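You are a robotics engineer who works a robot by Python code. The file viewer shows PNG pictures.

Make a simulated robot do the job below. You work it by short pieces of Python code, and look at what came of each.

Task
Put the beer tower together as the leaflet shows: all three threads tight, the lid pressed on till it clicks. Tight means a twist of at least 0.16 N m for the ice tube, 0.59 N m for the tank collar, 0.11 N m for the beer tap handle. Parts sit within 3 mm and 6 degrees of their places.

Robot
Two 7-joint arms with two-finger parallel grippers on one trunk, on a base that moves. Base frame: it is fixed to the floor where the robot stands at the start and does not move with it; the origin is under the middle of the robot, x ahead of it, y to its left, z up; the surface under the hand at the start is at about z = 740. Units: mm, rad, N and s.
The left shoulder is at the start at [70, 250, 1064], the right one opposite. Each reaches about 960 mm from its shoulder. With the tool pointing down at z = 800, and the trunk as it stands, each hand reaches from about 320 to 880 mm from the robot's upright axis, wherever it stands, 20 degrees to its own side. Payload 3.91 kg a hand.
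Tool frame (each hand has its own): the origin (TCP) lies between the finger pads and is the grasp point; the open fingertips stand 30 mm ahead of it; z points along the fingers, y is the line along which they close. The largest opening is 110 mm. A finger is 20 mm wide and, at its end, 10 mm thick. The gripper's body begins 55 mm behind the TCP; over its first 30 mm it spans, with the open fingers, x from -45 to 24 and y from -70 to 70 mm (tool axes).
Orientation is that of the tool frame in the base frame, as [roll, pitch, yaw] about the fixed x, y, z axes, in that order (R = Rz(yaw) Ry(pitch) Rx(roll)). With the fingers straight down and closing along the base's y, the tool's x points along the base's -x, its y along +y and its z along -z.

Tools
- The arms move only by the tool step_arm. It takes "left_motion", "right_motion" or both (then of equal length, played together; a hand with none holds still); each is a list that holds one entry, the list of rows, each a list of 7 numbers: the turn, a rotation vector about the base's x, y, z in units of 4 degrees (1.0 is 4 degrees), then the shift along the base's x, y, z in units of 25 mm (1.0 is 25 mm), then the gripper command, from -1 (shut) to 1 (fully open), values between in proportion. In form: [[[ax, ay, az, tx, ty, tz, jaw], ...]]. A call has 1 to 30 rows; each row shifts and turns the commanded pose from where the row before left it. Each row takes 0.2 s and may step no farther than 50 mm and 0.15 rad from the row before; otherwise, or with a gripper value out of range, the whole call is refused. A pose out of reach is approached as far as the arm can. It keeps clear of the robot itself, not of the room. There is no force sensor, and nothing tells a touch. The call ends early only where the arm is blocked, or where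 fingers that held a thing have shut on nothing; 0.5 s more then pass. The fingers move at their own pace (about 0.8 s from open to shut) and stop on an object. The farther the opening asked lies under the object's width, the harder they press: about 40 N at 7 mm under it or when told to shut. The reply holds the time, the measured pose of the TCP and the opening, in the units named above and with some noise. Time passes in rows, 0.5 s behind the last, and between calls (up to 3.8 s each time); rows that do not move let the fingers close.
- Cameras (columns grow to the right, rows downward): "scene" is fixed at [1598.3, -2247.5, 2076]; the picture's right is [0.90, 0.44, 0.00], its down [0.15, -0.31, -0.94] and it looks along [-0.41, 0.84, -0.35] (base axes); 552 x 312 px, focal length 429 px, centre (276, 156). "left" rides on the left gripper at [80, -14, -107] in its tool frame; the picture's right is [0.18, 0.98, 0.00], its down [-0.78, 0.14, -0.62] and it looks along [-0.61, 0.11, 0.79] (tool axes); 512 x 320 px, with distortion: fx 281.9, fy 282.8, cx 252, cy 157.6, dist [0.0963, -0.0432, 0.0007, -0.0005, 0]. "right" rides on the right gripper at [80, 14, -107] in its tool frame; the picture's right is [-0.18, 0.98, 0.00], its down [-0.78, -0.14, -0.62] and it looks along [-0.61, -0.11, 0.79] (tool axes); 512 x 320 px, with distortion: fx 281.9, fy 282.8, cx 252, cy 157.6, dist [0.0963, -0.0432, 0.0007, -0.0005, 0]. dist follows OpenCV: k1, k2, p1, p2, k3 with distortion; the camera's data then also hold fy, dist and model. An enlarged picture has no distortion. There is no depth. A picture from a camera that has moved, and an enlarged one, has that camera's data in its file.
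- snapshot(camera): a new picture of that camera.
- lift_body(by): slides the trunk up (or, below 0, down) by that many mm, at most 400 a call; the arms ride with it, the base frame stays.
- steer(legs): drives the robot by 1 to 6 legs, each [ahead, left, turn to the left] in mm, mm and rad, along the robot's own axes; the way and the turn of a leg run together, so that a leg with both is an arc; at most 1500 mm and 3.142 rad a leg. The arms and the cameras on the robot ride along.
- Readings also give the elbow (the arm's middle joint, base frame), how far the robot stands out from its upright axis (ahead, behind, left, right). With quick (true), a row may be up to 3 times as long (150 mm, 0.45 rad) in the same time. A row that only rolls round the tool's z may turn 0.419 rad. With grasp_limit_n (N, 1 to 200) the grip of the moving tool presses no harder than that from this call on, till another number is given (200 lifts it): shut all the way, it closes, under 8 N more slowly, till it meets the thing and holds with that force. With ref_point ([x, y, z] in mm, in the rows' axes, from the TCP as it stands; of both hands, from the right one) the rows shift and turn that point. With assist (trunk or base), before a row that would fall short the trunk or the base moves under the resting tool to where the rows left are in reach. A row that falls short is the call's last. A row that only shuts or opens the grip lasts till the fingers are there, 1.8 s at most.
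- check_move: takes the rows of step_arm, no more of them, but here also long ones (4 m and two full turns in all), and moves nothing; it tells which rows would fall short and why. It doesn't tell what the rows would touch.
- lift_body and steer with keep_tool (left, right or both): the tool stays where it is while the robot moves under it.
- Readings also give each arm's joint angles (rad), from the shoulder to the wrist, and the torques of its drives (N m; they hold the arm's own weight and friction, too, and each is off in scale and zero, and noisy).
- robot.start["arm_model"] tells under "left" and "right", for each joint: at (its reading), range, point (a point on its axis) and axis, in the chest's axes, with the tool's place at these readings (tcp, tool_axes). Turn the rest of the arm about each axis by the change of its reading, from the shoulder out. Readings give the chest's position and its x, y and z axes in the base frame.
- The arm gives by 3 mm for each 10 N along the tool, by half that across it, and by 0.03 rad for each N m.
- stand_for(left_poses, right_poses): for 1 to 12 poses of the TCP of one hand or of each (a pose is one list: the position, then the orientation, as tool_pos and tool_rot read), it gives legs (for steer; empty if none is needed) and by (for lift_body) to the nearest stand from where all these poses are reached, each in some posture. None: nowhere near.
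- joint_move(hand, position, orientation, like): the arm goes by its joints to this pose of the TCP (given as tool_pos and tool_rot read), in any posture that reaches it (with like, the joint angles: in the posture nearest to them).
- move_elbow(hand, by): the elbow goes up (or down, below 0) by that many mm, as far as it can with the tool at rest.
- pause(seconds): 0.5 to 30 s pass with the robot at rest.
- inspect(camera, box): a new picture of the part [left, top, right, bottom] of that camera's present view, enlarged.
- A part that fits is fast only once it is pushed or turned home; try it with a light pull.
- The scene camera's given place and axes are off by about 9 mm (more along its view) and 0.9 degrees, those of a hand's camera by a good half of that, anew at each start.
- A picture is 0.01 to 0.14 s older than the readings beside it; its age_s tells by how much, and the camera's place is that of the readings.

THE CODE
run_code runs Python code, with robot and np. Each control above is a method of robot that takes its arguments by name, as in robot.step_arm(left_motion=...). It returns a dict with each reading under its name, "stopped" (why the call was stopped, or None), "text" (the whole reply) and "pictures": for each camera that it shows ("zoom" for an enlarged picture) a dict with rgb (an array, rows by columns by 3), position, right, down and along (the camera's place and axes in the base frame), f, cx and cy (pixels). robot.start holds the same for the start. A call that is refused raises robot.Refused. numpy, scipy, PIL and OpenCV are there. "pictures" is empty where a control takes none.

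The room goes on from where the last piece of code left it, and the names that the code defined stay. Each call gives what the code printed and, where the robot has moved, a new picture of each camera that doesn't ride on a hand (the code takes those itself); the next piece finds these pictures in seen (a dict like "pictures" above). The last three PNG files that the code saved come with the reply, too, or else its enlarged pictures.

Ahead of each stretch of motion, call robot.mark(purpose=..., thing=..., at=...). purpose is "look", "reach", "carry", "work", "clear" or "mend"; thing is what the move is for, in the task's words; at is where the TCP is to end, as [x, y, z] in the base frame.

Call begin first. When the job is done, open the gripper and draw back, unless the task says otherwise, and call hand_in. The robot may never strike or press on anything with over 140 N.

Request:
begin()

```text
The code runs in /workdir/runs/start0.
time: 0.0
left_tool_pos: [466.7, 463.6, 1189.5]
left_tool_rot: [-3.141, -0.003, 3.141]
left_finger_gap: 110.4
left_joint angles: [2.625, 1.152, -2.065, 1.665, 2.023, -2.014, 0.511]
left_joint torques: [13.27, -14.43, 7.95, -4.01, 0.01, -0.01, -0.08]
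left_elbow: [169.0, 608.7, 1212.2]
right_tool_pos: [575.6, 43.6, 1118.4]
right_tool_rot: [-3.14, -0.002, -3.141]
right_finger_gap: 110.0
right_joint angles: [1.789, 0.112, -1.208, 1.33, -1.44, 1.991, -1.855]
right_joint torques: [24.37, 1.28, 7.69, -0.83, -0.06, -0.02, -0.04]
right_elbow: [459.6, -274.8, 1158.3]
trunk travel left (down, up): [-499.0, 441.0]
robot x, y, heading: [-0.6, -0.7, 0.001]
stands out: [626.0, 290.0, 688.0, 353.0]
chest position: [4.9, 2.8, 1064.0]
chest axes: [[1.0, 0.0, -0.0036], [0.0, 1.0, -0.0018], [0.0036, 0.0018, 1.0]]
at 0 s; pictures: scene
```

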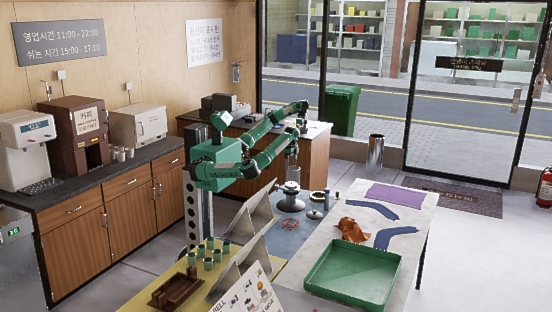

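```python
from PIL import Image
import json
print(robot.start.keys())
print(robot.start["arm_model"])
def save(p,name,scale=1):
    im=Image.fromarray(np.asarray(p['rgb']).astype(np.uint8))
    if scale!=1: im=im.resize((int(im.width*scale),int(im.height*scale)),Image.LANCZOS)
    im.save(name)
L0=robot.snapshot(camera="left")['pictures']['left']
R0=robot.snapshot(camera="right")['pictures']['right']
Z=robot.inspect(camera="scene",box=[220,130,370,260])['pictures']['zoom']
save(L0,'L0.png',2);save(R0,'R0.png',2);save(Z,'Z0.png',1)
print({k:v for k,v in Z.items() if k!='rgb'}, Z['rgb'].shape)
print({k:v for k,v in L0.items() if k!='rgb'})
```

```text
dict_keys(['stopped', 'text', 'time', 'left_tool_pos', 'left_tool_rot', 'left_finger_gap', 'left_joint angles', 'left_joint torques', 'left_elbow', 'right_tool_pos', 'right_tool_rot', 'right_finger_gap', 'right_joint angles', 'right_joint torques', 'right_elbow', 'trunk travel left (down, up)', 'robot x, y, heading', 'stands out', 'chest position', 'chest axes', 'pictures', 'arm_model'])
{'left': {'at': [2.62532, 1.15209, -2.0642, 1.66539, 2.02266, -2.01394, 0.51173], 'range': [[-1.15192, 2.96706], [-0.40143, 2.56563], [-2.56563, 2.56563], [0.03491, 2.51327], [-2.86234, 2.86234], [-2.00713, 2.00713], [-3.00197, 3.00197]], 'point': [[66.1, 172.5, 0.9], [66.1, 248.1, 1.0], [90.0, 357.6, 43.7], [162.0, 606.1, 152.8], [260.5, 571.1, 212.0], [458.0, 459.4, 320.8], [458.3, 459.6, 265.8]], 'axis': [[0.0, -1.0, -0.0018], [-0.8715, -0.0009, 0.4904], [-0.1994, -0.913, -0.356], [0.5553, 0.1941, -0.8087], [-0.7849, 0.4436, -0.4325], [-0.4896, -0.8719, -0.0056], [-0.0063, -0.0029, 1.0]], 'slides': [False, False, False, False, False, False, False], 'tcp': [459.2, 460.0, 130.8], 'tool_axes': [[-1.0, -0.0001, -0.0063], [-0.0001, 1.0, 0.0029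], [0.0063, 0.0029, -1.0]]}, 'right': {'at': [1.78879, 0.11153, -1.20707, 1.33029, -1.44077, 1.99229, -1.85528], 'range': [[-1.15192, 2.96706], [-0.40143, 2.56563], [-2.56563, 2.56563], [0.03491, 2.51327], [-2.86234, 2.86234], [-2.00713, 2.00713], [-3.00197, 3.00197]], 'point': [[66.1, -176.3, 0.3], [66.1, -251.9, 0.1], [182.5, -265.3, 26.3], [454.4, -278.0, 94.8], [503.1, -181.0, 146.2], [566.9, 39.1, 250.1], [567.3, 39.2, 195.1]], 'axis': [[0.0, -1.0, -0.0018], [0.2198, 0.0018, -0.9755], [0.9695, -0.1117, 0.2182], [-0.244, -0.3551, 0.9024], [0.2535, 0.8748, 0.4128], [-0.9598, 0.2807, -0.0054], [0.0063, 0.0025, -1.0]], 'slides': [False, False, False, False, False, False, False], 'tcp': [568.1, 39.5, 60.1], 'tool_axes': [[-1.0, 0.0001, -0.0063], [0.0001, 1.0, 0.0025], [0.0063, 0.0025, -1.0]]}}
{'position': array([ 1598.3, -2247.5,  2076. ]), 'right': array([0.8971, 0.4418, 0.    ]), 'down': array([ 0.1539, -0.3124, -0.9374]), 'along': array([-0.4142,  0.8409, -0.3483]), 'f': 1028.7, 'cx': 230.4, 'cy': 62.4, 'age_s': 0.041} (312, 552, 3)
{'position': array([ 388.8,  450.9, 1296.4]), 'right': array([-1.788e-01,  9.839e-01,  1.000e-04]), 'down': array([0.7761, 0.1409, 0.6146]), 'along': array([ 0.6047,  0.11  , -0.7888]), 'f': 281.9, 'cx': 252.0, 'cy': 157.6, 'fy': 282.8, 'dist': array([ 0.0963, -0.0432,  0.0007, -0.0005,  0.    ]), 'model': 'radial', 'age_s': 0.049}
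at 0 s; pictures: L0.png, R0.png, Z0.png
```

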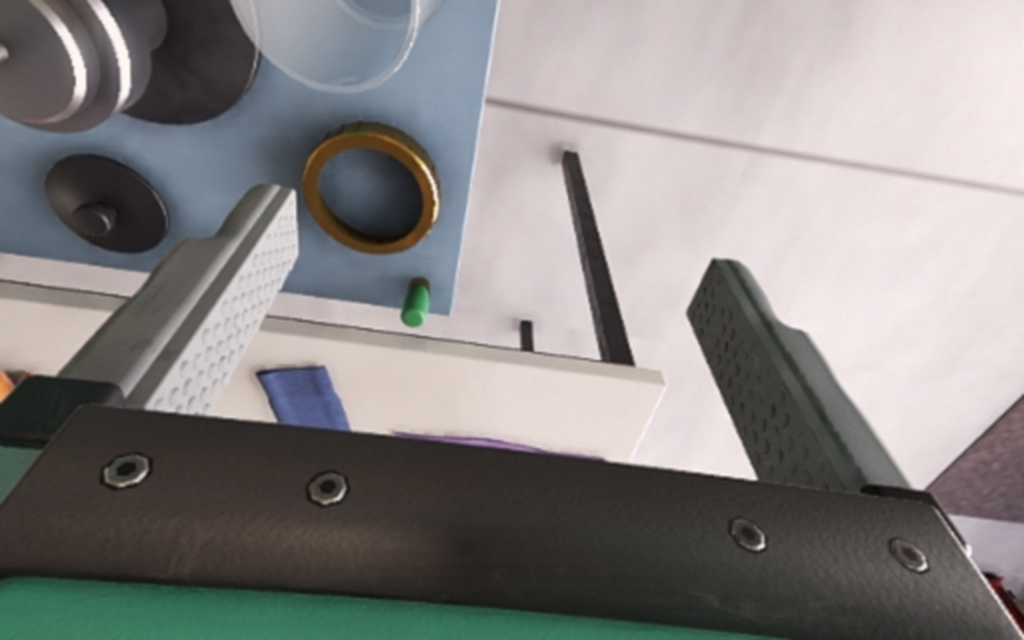

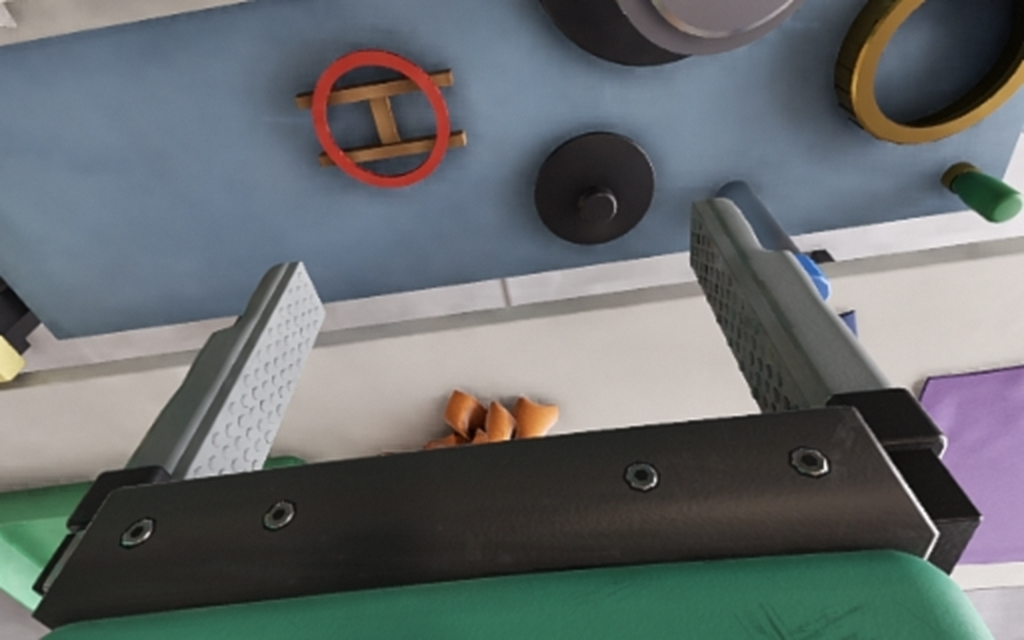

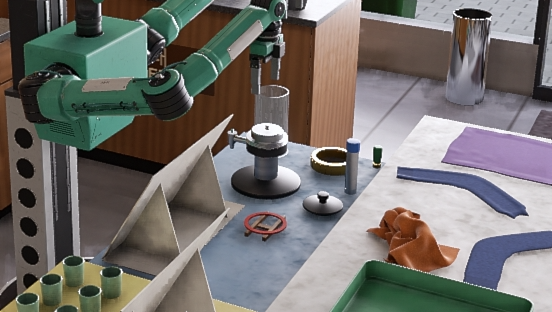

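```python
def zoom(cam,box,name,scale=2):
    Z=robot.inspect(camera=cam,box=box)['pictures']['zoom']
    save(Z,name,scale); return Z
Z1=zoom("scene",[200,250,310,312],'Z1.png')
Z2=zoom("scene",[255,160,365,222],'Z2.png')
Z3=zoom("scene",[195,170,355,312],'Z3.png')
```

```text
at 0 s; pictures: Z1.png, Z2.png, Z3.png
```

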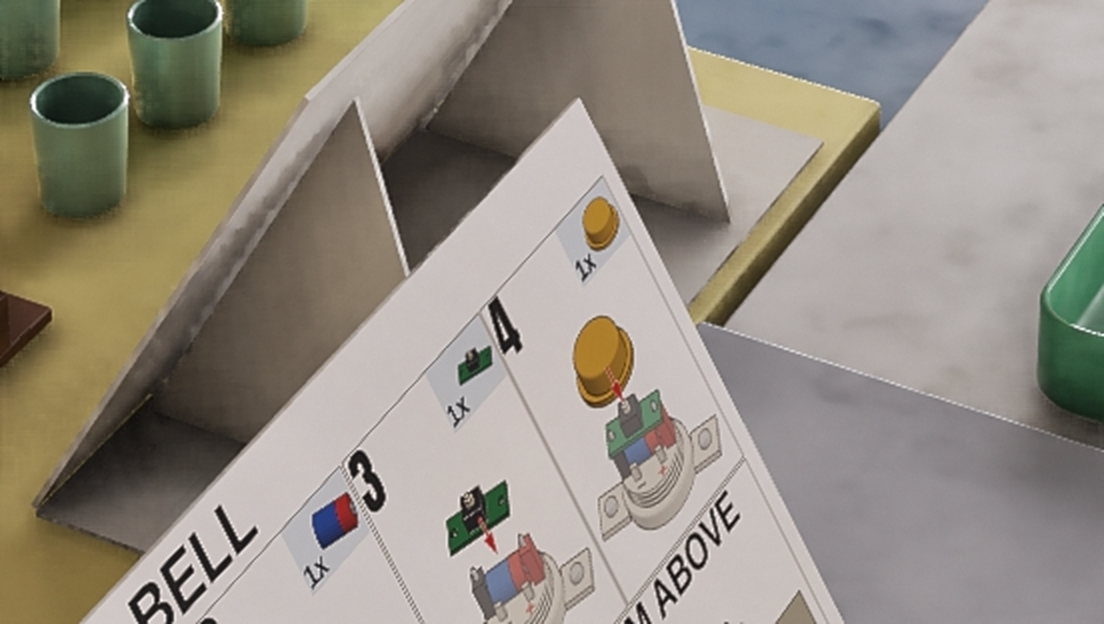

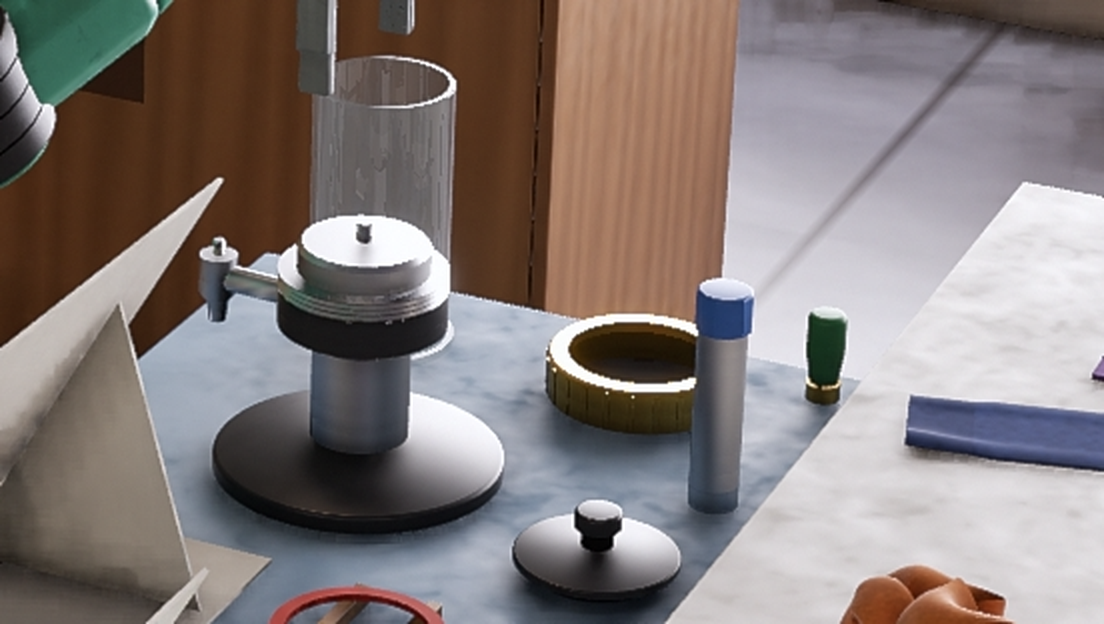

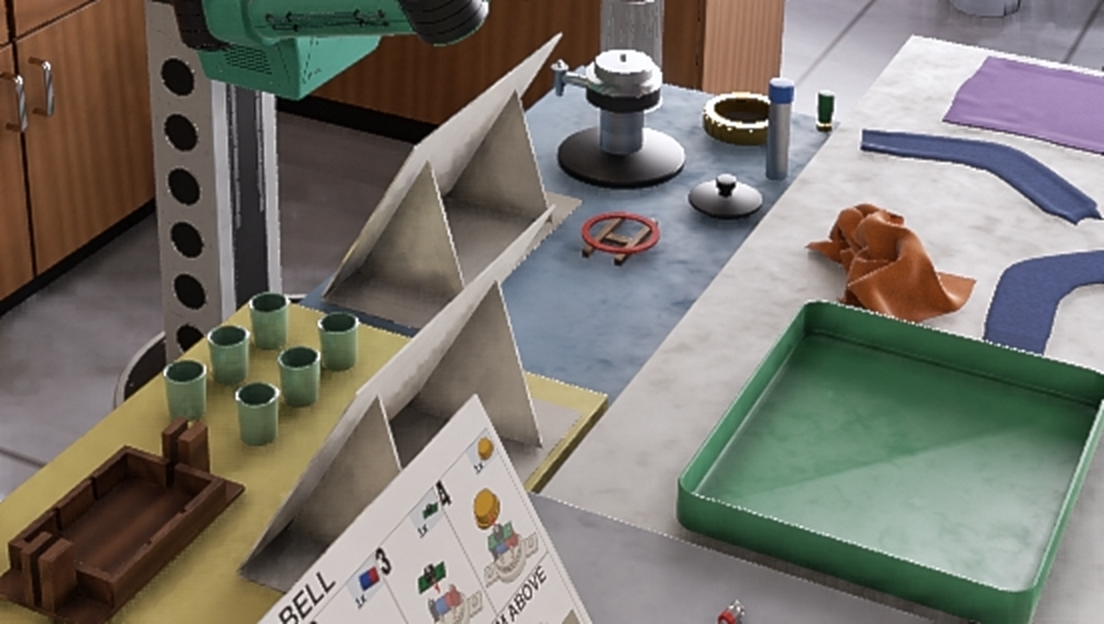

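```python
import cv2
from scipy.spatial.transform import Rotation as Rot
np.set_printoptions(precision=3,suppress=True,linewidth=150)
def ray(p,u,v,s=1):
    # u,v in a picture scaled by s
    u=(u+0.5)/s-0.5 if s!=1 else u; v=(v+0.5)/s-0.5 if s!=1 else v
    fx=p['f'];fy=p.get('fy',fx)
    if 'dist' in p and p['dist'] is not None:
        K=np.array([[fx,0,p['cx']],[0,fy,p['cy']],[0,0,1.]])
        x,y=cv2.undistortPoints(np.array([[[u,v]]],float),K,np.array(p['dist']))[0,0]
    else: x=(u-p['cx'])/fx;y=(v-p['cy'])/fy
    d=p['along']+x*p['right']+y*p['down']
    return np.array(p['position'],float),d/np.linalg.norm(d)
def onz(p,u,v,z,s=1):
    o,d=ray(p,u,v,s);return o+d*(z-o[2])/d[2]
def tri(*rays):
    A=np.zeros((3,3));b=np.zeros(3)
    for o,d in rays:
        M=np.eye(3)-np.outer(d,d);A+=M;b+=M@o
    X=np.linalg.solve(A,b)
    return X,[round(float(np.linalg.norm(np.cross(X-o,d))),1) for o,d in rays]
def proj(p,X,s=1):
    X=np.atleast_2d(X)-p['position']
    x=X@p['right']/(X@p['along']);y=X@p['down']/(X@p['along'])
    fx=p['f'];fy=p.get('fy',fx)
    if 'dist' in p and p['dist'] is not None:
        k1,k2,p1,p2,k3=p['dist'];r2=x*x+y*y;k=1+k1*r2+k2*r2**2+k3*r2**3
        x,y=x*k+2*p1*x*y+p2*(r2+2*x*x),y*k+p1*(r2+2*y*y)+2*p2*x*y
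    uv=np.stack([x*fx+p['cx'],y*fy+p['cy']],1)
    return (uv+0.5)*s-0.5
print('lid knob',tri(ray(L0,92,220,2),ray(R0,598,207,2),ray(Z2,598,510,2)))
print('lid knob LR',tri(ray(L0,92,220,2),ray(R0,598,207,2)))
print('handle top',tri(ray(L0,414,317,2),ray(R0,1005,207,2),ray(Z2,827,312,2)))
print('handle top LR',tri(ray(L0,414,317,2),ray(R0,1005,207,2)))
for n,(u,v) in dict(base=(358,462),tube=(713,503),handle=(822,398),collar=(636,395),lid=(597,560),tank=(385,338)).items(): print(n,onz(Z2,u,v,740,2))
for n,(u,v) in dict(leafA=(325,295),leafB=(582,201),leafC=(548,222),tabA=(548,78),tabB=(840,125),seal=(620,245)).items(): print(n,onz(Z3,u,v,740,2))
for z in (900,950,1000): print(onz(Z3,561,34,z,2),onz(Z3,412,148,z,2))
```

```text
lid knob (array([733.599,  95.426, 777.9  ]), [7.3, 2.8, 10.1])
lid knob LR (array([739.336,  97.293, 776.725]), [2.0, 2.0])
handle top (array([782.022, 414.087, 797.852]), [10.0, 4.6, 12.5])
handle top LR (array([793.804, 420.494, 791.315]), [1.9, 1.9])
base [530.194 146.383 740.   ]
tube [766.958 196.442 740.   ]
handle [781.229 379.242 740.   ]
collar [662.665 326.141 740.   ]
lid [726.71   88.238 740.   ]
tank [466.841 333.245 740.   ]
leafA [ 338.506 -398.241  740.   ]
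leafB [535.567  -5.781 740.   ]
leafC [518.731 -84.97  740.   ]
tabA [295.768 362.664 740.   ]
tabB [797.936 408.107 740.   ]
seal [639.948 -99.527 740.   ]
[396.014 208.006 900.   ] [ 386.53  -239.999  900.   ]
[447.132 103.605 950.   ] [ 438.051 -325.352  950.   ]
[ 498.249   -0.796 1000.   ] [ 489.572 -410.705 1000.   ]
at 0 s; pictures: none, as the robot has not moved
```

```python
RD=np.diag([-1.,1,-1])
def Rz(a): return Rot.from_euler('z',a,degrees=True).as_matrix()
def Ry(a): return Rot.from_euler('y',a,degrees=True).as_matrix()
def Rx(a): return Rot.from_euler('x',a,degrees=True).as_matrix()
ST=dict(robot.start)
def pose(h,st=None):
    st=st or ST
    return np.array(st[h+'_tool_pos'],float),Rot.from_euler('xyz',st[h+'_tool_rot']).as_matrix()
CAM={}
for h,p in (('left',L0),('right',R0)):
    P,R=pose(h); CAM[h]=dict(position=R.T@(p['position']-P),right=R.T@p['right'],down=R.T@p['down'],along=R.T@p['along'])
print(CAM)
def vcam(h,P,R):
    c={k:R@v for k,v in CAM[h].items()};c['position']=c['position']+P
    for k in('f','fy','cx','cy','dist'):c[k]=L0[k]
    return c
leaf=np.array([[338,-398,740],[338,-5,740],[498,-5,1000],[498,-398,1000],[420,110,880],[530,146,890]])
for P,R in [((330,-170,1230),Rz(10)@Ry(15)@RD),((350,-170,1260),Rz(10)@Ry(8)@RD),((380,-170,1260),Rz(10)@Ry(10)@RD),((360,-170,1300),Rz(10)@Ry(7)@RD)]:
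    c=vcam('right',np.array(P),R);print(P,c['position'],proj(c,leaf).round().tolist())
AM=robot.start['arm_model']
def fk(h,q,st=None,allp=False):
    st=st or ST
    m=AM[h];T=np.eye(4);pts=[]
    for i in range(7):
        a=np.array(m['axis'][i]);a/=np.linalg.norm(a);p=np.array(m['point'][i])
        pts.append(T[:3,:3]@p+T[:3,3])
        R=Rot.from_rotvec(a*(q[i]-m['at'][i])).as_matrix()
        Ti=np.eye(4);Ti[:3,:3]=R;Ti[:3,3]=p-R@p;T=T@Ti
    C=np.array(st['chest axes']).T;c=np.array(st['chest position'])
    P=C@(T[:3,:3]@m['tcp']+T[:3,3])+c;R=C@T[:3,:3]@np.array(m['tool_axes']).T
    if allp: return P,R,np.array([C@p+c for p in pts])
    return P,R
print(fk('right',ST['right_joint angles'],allp=True))
import inspect as I
print([x for x in dir(robot) if not x.startswith('_')])
```

```text
{'left': {'position': array([  78.213,  -12.809, -106.658]), 'right': array([ 0.179,  0.984, -0.   ]), 'down': array([-0.774,  0.141, -0.617]), 'along': array([-0.607,  0.111,  0.787])}, 'right': {'position': array([  80.307,   14.676, -107.963]), 'right': array([-0.179,  0.984, -0.   ]), 'down': array([-0.774, -0.141, -0.617]), 'along': array([-0.607, -0.111,  0.787])}}
(330, -170, 1230) [ 278.578 -164.165 1355.069] [[153.0, 65.0], [345.0, 66.0], [376.0, 203.0], [104.0, 197.0], [431.0, 126.0], [440.0, 188.0]]
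(350, -170, 1260) [ 283.931 -166.748 1378.089] [[145.0, 20.0], [341.0, 20.0], [366.0, 155.0], [107.0, 153.0], [423.0, 80.0], [428.0, 141.0]]
(380, -170, 1260) [ 318.029 -166.025 1380.268] [[146.0, 13.0], [344.0, 13.0], [371.0, 144.0], [104.0, 141.0], [429.0, 70.0], [434.0, 135.0]]
(360, -170, 1300) [ 291.911 -167.104 1416.945] [[149.0, 8.0], [337.0, 7.0], [359.0, 134.0], [116.0, 132.0], [414.0, 64.0], [418.0, 123.0]]
(array([ 573.423,   42.369, 1121.814]), array([[-1.   ,  0.001,  0.002],
       [ 0.001,  1.   ,  0.001],
       [-0.002,  0.001, -1.   ]]), array([[  71.001, -173.499, 1064.379],
       [  71.   , -249.1  , 1064.315],
       [ 187.483, -262.509, 1090.144],
       [ 459.614, -275.211, 1157.727],
       [ 508.588, -178.126, 1208.706],
       [ 572.965,   42.177, 1311.819],
       [ 573.15 ,   42.217, 1256.818]]))
['Refused', 'start']
at 0 s; pictures: none, as the robot has not moved
```

```python
CMD={h:[*pose(h),1.0] for h in('left','right')}
CMD['left'][1]=RD.copy();CMD['right'][1]=RD.copy()
def jw(gap): return float(np.clip(gap/55.-1,-1,1))
def torows(h,poses,start=None):
    P,R,j=start or CMD[h];rows=[]
    for P2,R2,j2 in poses:
        rv=Rot.from_matrix(R2@R.T).as_rotvec()
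        rows.append([*(np.degrees(rv)/4),*((np.array(P2)-P)/25),j2]);P,R=np.array(P2,float),R2
    return [[float(x) for x in r] for r in rows]
def path(h,wps,v=40,w=0.13,n=None,start=None,ease=True,blend=0):
    """wps: (P,R,jaw) waypoints, None keeps the value; eased, corners rounded by blend"""
    cur=list(start or CMD[h]);W=[cur]
    for P,R,j in wps:
        cur=[np.array(P,float) if P is not None else cur[0],R if R is not None else cur[1],j if j is not None else cur[2]];W.append(cur)
    L=[max(np.linalg.norm(b[0]-a[0])/v,Rot.from_matrix(b[1]@a[1].T).magnitude()/w,1e-3) for a,b in zip(W,W[1:])]
    S=np.r_[0,np.cumsum(L)]
    if n is None: n=int(np.ceil(S[-1]+(1 if ease and S[-1]>1 else 0)))
    wt=np.ones(n)
    if ease and n>2: wt[0]=wt[-1]=0.5
    ss=np.cumsum(wt)/wt.sum()*S[-1]
    def at(s):
        s=min(max(s,0),S[-1]);i=min(np.searchsorted(S,s,side='right')-1,len(L)-1);t=(s-S[i])/L[i];a,b=W[i],W[i+1]
        return [a[0]+(b[0]-a[0])*t,Rot.from_rotvec(Rot.from_matrix(b[1]@a[1].T).as_rotvec()*t).as_matrix()@a[1],a[2]+(b[2]-a[2])*t]
    out=[]
    for s in ss:
        p=at(s)
        if blend:
            b=min(blend,s,S[-1]-s);p[0]=np.mean([at(s+d)[0] for d in np.linspace(-b,b,9)],0)
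        out.append(p)
    return out
def show(r,hs=('left','right')):
    print('t',r['time'],'stopped',r['stopped'])
    for h in hs:
        P,R=pose(h,r);e=np.degrees(Rot.from_matrix(R@CMD[h][1].T).as_rotvec())
        print(h,'pos',P,'err',(P-CMD[h][0]).round(1),'rot err',e.round(2),'gap',r[h+'_finger_gap'],'\n   q',r[h+'_joint angles'],'\n   tq',r[h+'_joint torques'],'elbow',r[h+'_elbow'])
def run(left=None,right=None,quiet=False,**kw):
    global ST,LAST
    hs={h:p for h,p in(('left',left),('right',right)) if p}
    n=max(len(p) for p in hs.values())
    for h in hs: hs[h]=list(hs[h])+[hs[h][-1]]*(n-len(hs[h]))
    for k in range(0,n,30):
        a={h+'_motion':[torows(h,p[k:k+30])] for h,p in hs.items()}
        r=robot.step_arm(**a,**kw);ST=r;LAST=r
        for h,p in hs.items(): CMD[h]=list(p[k:k+30][-1])
        if r['stopped']:
            print('STOP',r['text']);break
    if not quiet: show(r,list(hs))
    return r
def chk(left=None,right=None):
    a={}
    for h,p in(('left',left),('right',right)):
        if p: a[h+'_motion']=[torows(h,p)]
    r=robot.check_move(**a);print(r['text']);return r
pp=path('right',[((370,-170,1270),Rz(10)@Ry(9)@RD,1)])
print(len(pp));r=chk(right=pp);print(r.keys())
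```

```text
10
every row is in reach
dict_keys(['stopped', 'text', 'every row is in reach', 'pictures'])
at 0 s; pictures: scene
```

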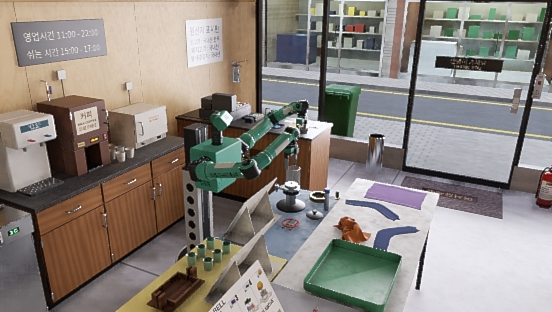

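```python
PIC={}
def mosaic(cam,key,k=3,W=512,H=320):
    """undistorted sharp picture from k x k enlarged tiles (robot stands still)"""
    base=robot.snapshot(camera=cam)['pictures'][cam]
    H,W=base['rgb'].shape[:2]
    f=base['f']*k;cx=W*k/2;cy=H*k/2
    acc=np.zeros((H*k,W*k,3));wt=np.zeros((H*k,W*k,1));poss=[];ax=[]
    for i in range(k):
        for j in range(k):
            box=[max(0,W*j/k-8),max(0,H*i/k-5),min(W,W*(j+1)/k+8),min(H,H*(i+1)/k+5)]
            z=robot.inspect(camera=cam,box=[int(b) for b in box])['pictures']['zoom']
            Rz_=np.array([z['right'],z['down'],z['along']]);poss.append(z['position']);ax.append(Rz_)
            Kz=np.array([[z['f'],0,z['cx']],[0,z.get('fy',z['f']),z['cy']],[0,0,1]])
            K=np.array([[f,0,cx],[0,f,cy],[0,0,1]])
            Hm=K@np.linalg.inv(Kz)
            acc+=cv2.warpPerspective(z['rgb'].astype(np.float32),Hm,(W*k,H*k),flags=cv2.INTER_LINEAR)
            wt[...,0]+=cv2.warpPerspective(np.ones(z['rgb'].shape[:2],np.float32),Hm,(W*k,H*k),flags=cv2.INTER_LINEAR)
    A=np.mean(ax,0)
    print('axis spread',np.abs(np.array(ax)-A).max(),'pos spread',np.ptp(poss,axis=0))
    p=dict(rgb=(acc/np.maximum(wt,1e-6)).clip(0,255).astype(np.uint8),position=np.mean(poss,0),right=A[0],down=A[1],along=A[2],f=f,cx=cx,cy=cy,cam=cam)
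    if cam!='scene': p['cmd']=[np.copy(x) for x in CMD[cam]];p['meas']=pose(cam)
    PIC[key]=p;save(p,key+'.png');return p
z=robot.inspect(camera='right',box=[130,0,250,100])['pictures']['zoom'];print({k:v for k,v in z.items() if k!='rgb'},z['rgb'].shape)
print({k:v for k,v in R0.items() if k!='rgb'})
m=mosaic('left','mL0');m=mosaic('right','mR0')
```

```text
{'position': array([ 495.5,   58.4, 1226.5]), 'right': array([ 0.179,  0.984, -0.002]), 'down': array([ 0.776, -0.14 ,  0.616]), 'along': array([ 0.605, -0.112, -0.788]), 'f': 929.0, 'cx': 456.3, 'cy': 505.8, 'age_s': 0.045} (320, 512, 3)
{'position': array([ 495.5,   58.4, 1226.5]), 'right': array([ 0.179,  0.984, -0.002]), 'down': array([ 0.776, -0.14 ,  0.616]), 'along': array([ 0.605, -0.112, -0.788]), 'f': 281.9, 'cx': 252.0, 'cy': 157.6, 'fy': 282.8, 'dist': array([ 0.096, -0.043,  0.001, -0.001,  0.   ]), 'model': 'radial', 'age_s': 0.045}
axis spread 1.1102230246251565e-16 pos spread [0. 0. 0.]
axis spread 2.7755575615628914e-17 pos spread [0. 0. 0.]
at 0 s; pictures: mL0.png, mR0.png
```

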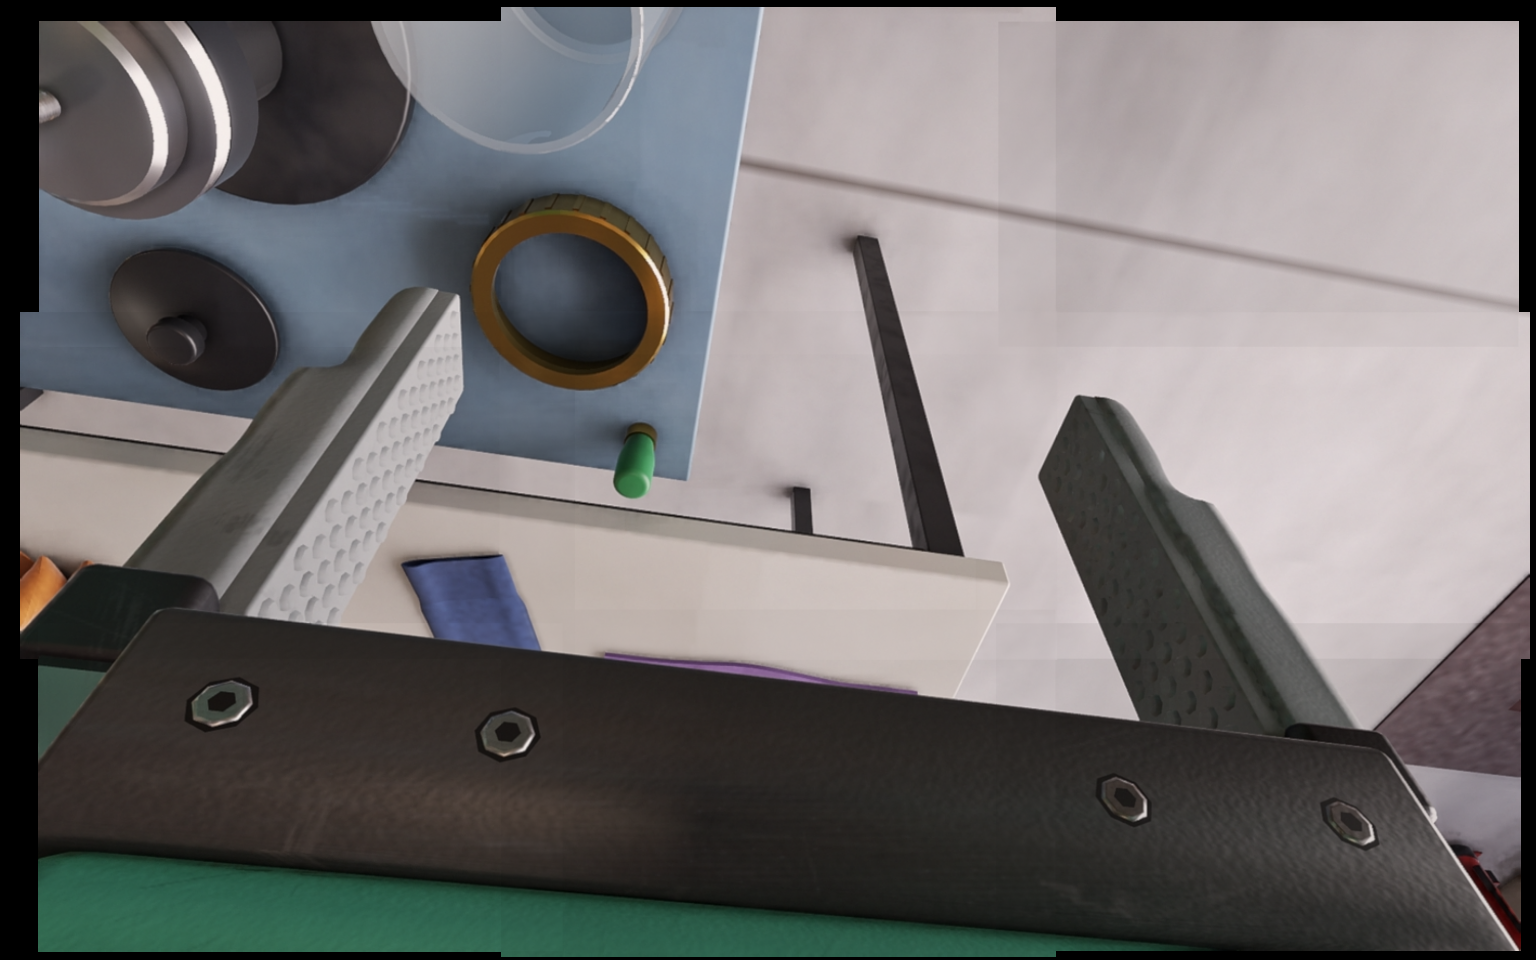

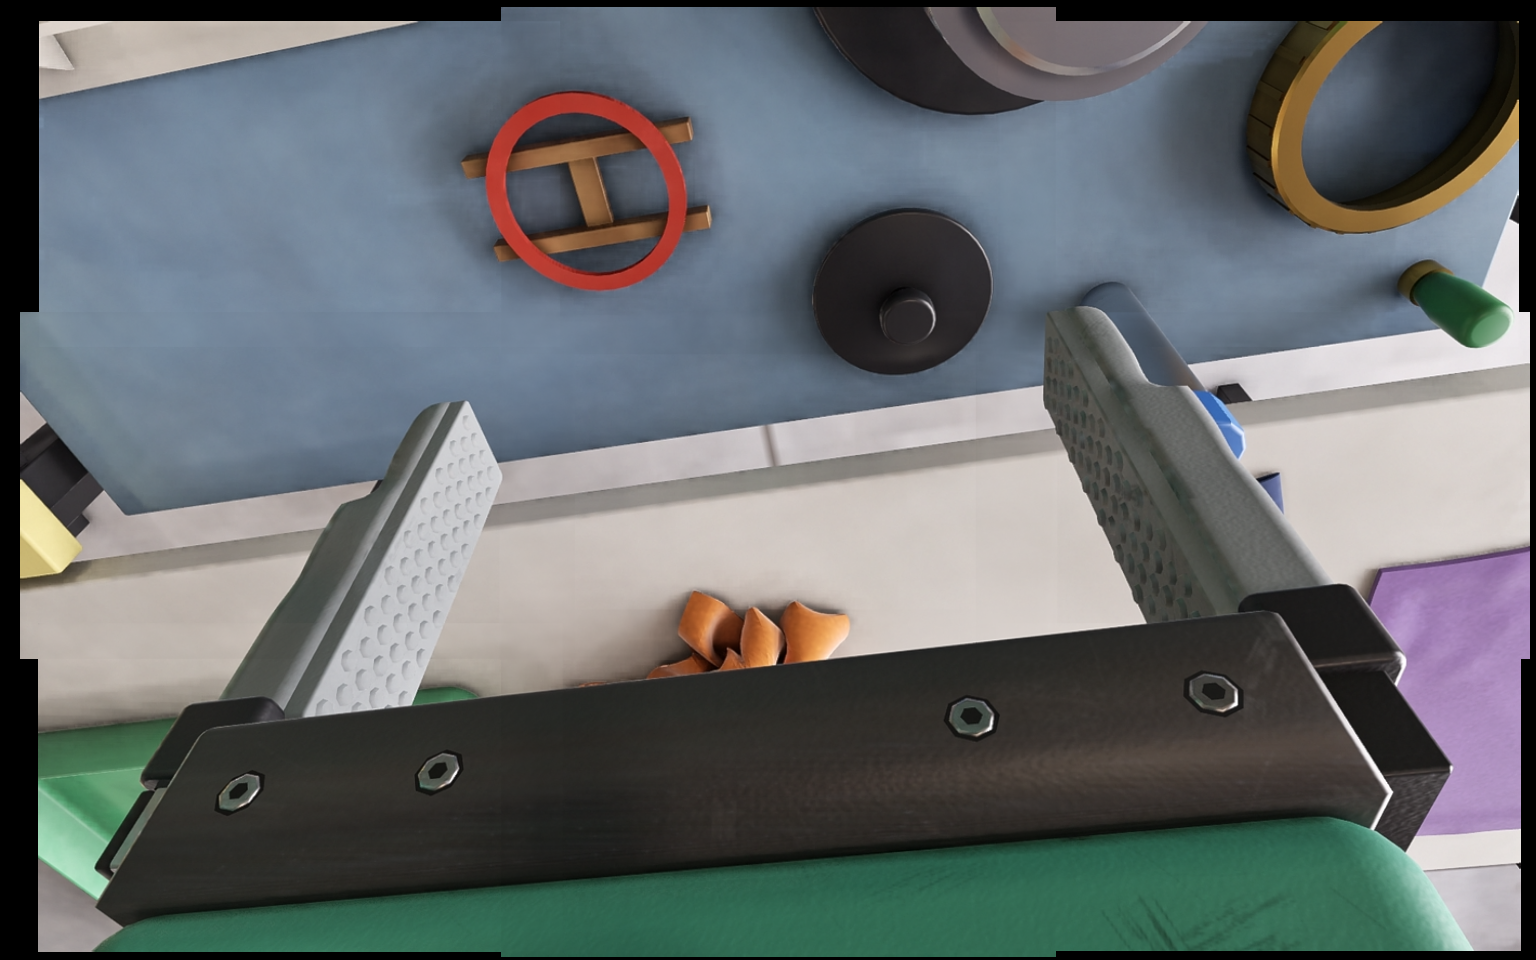

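```python
PIC['S0a']=robot.inspect(camera='scene',box=[262,162,354,214])['pictures']['zoom']
PIC['S0b']=robot.inspect(camera='scene',box=[255,185,347,237])['pictures']['zoom']
robot.mark(purpose="look",thing="leaflet",at=[370,-170,1270])
r=run(right=pp)
m=mosaic('right','mR1')
Image.fromarray(m['rgb'][::-1,::-1]).save('mR1r.png')
```

```text
t 3.1 stopped None
right pos [ 370.6 -170.1 1269.8] err [ 0.6 -0.1 -0.2] rot err [-0.19 -0.1   0.09] gap 110.0 
   q [2.48, 0.677, -1.611, 1.772, -0.592, 1.99, -2.03] 
   tq [14.05, -4.58, 5.32, -5.91, 0.11, 0.04, 0.01] elbow [270.2, -486.4, 1320.0]
axis spread 1.1102230246251565e-16 pos spread [0. 0. 0.]
at 3 s; pictures: scene, mR1.png, mR1r.png
```

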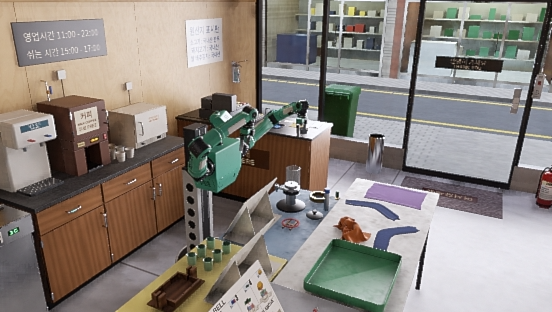

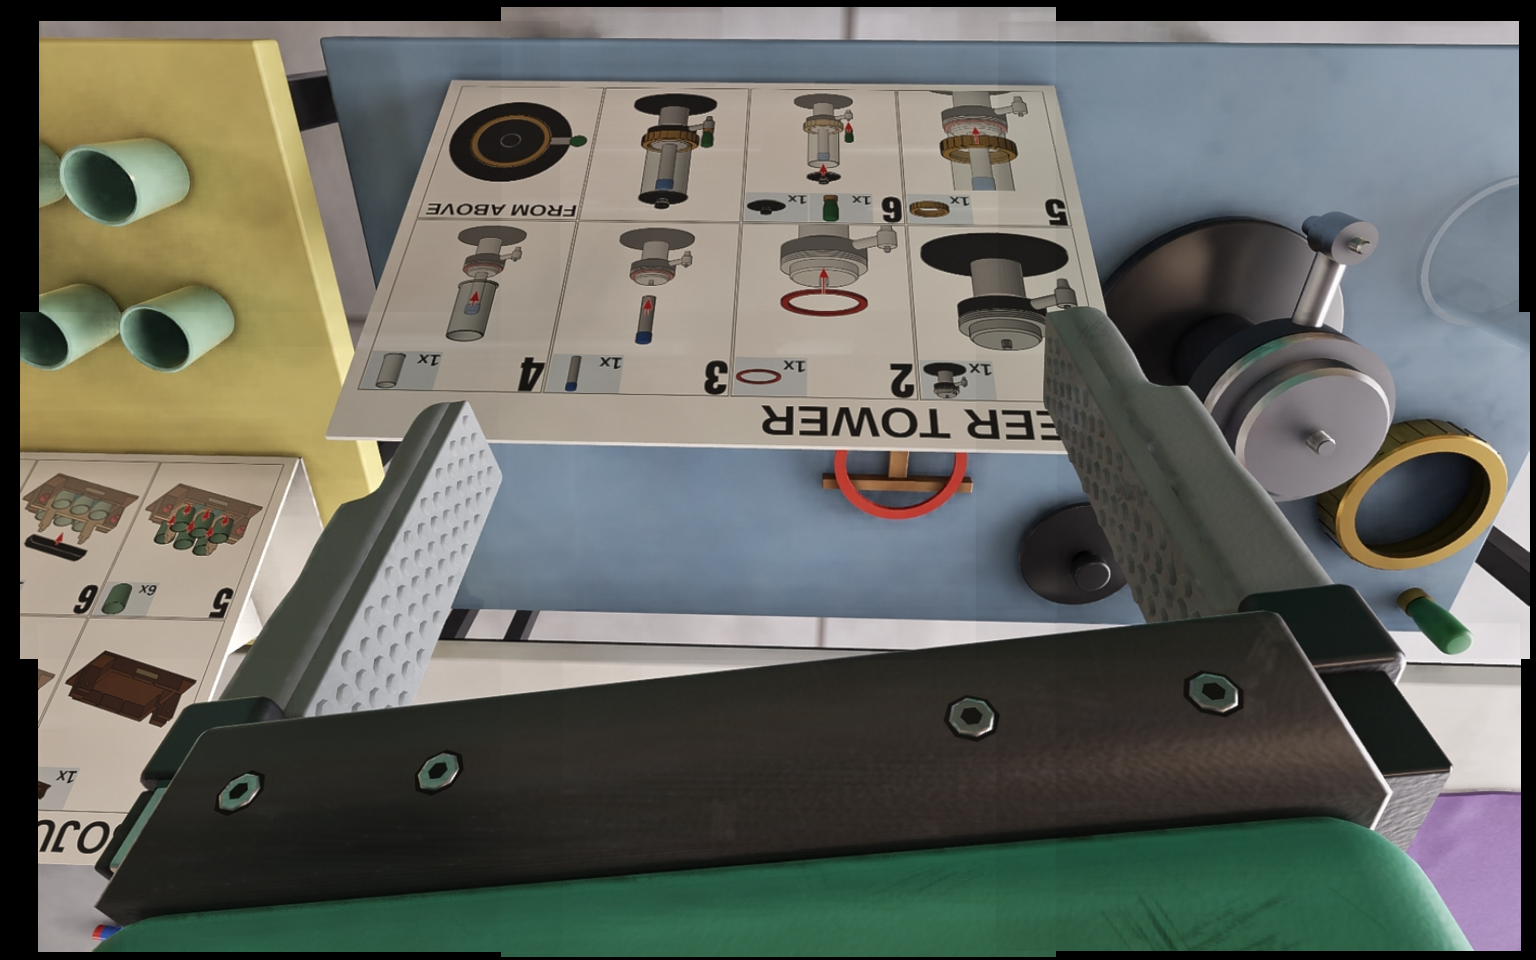

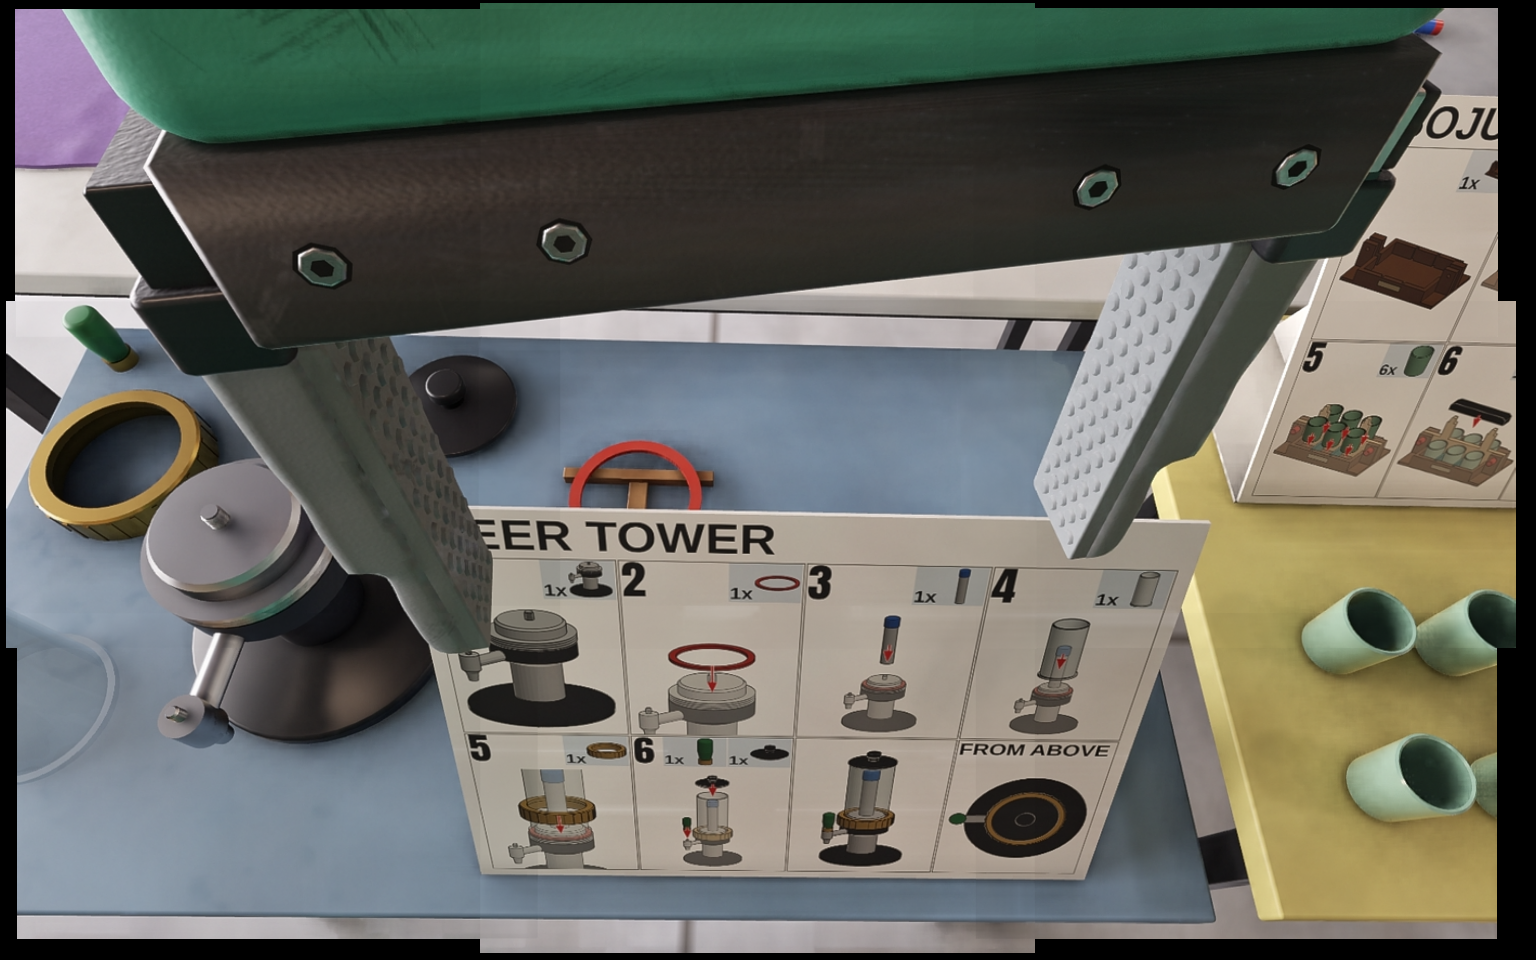

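```python
m=mosaic('right','mR1',k=6)
src=np.float32([[1135,455],[327,437],[452,80],[1056,86]])*2
dst=np.float32([[0,0],[2000,0],[2000,1500],[0,1500]])
w=cv2.warpPerspective(m['rgb'],cv2.getPerspectiveTransform(src,dst),(2000,1500),flags=cv2.INTER_CUBIC)
import os;os.remove('mR1.png')
Image.fromarray(w[150:820]).save('leaf1.png');Image.fromarray(w[800:]).save('leaf2.png')
Image.fromarray(m['rgb'][300:1400,2100:3072]).save('base1.png')
```

```text
axis spread 5.551115123125783e-16 pos spread [0. 0. 0.]
at 3 s; pictures: leaf1.png, leaf2.png, base1.png
```

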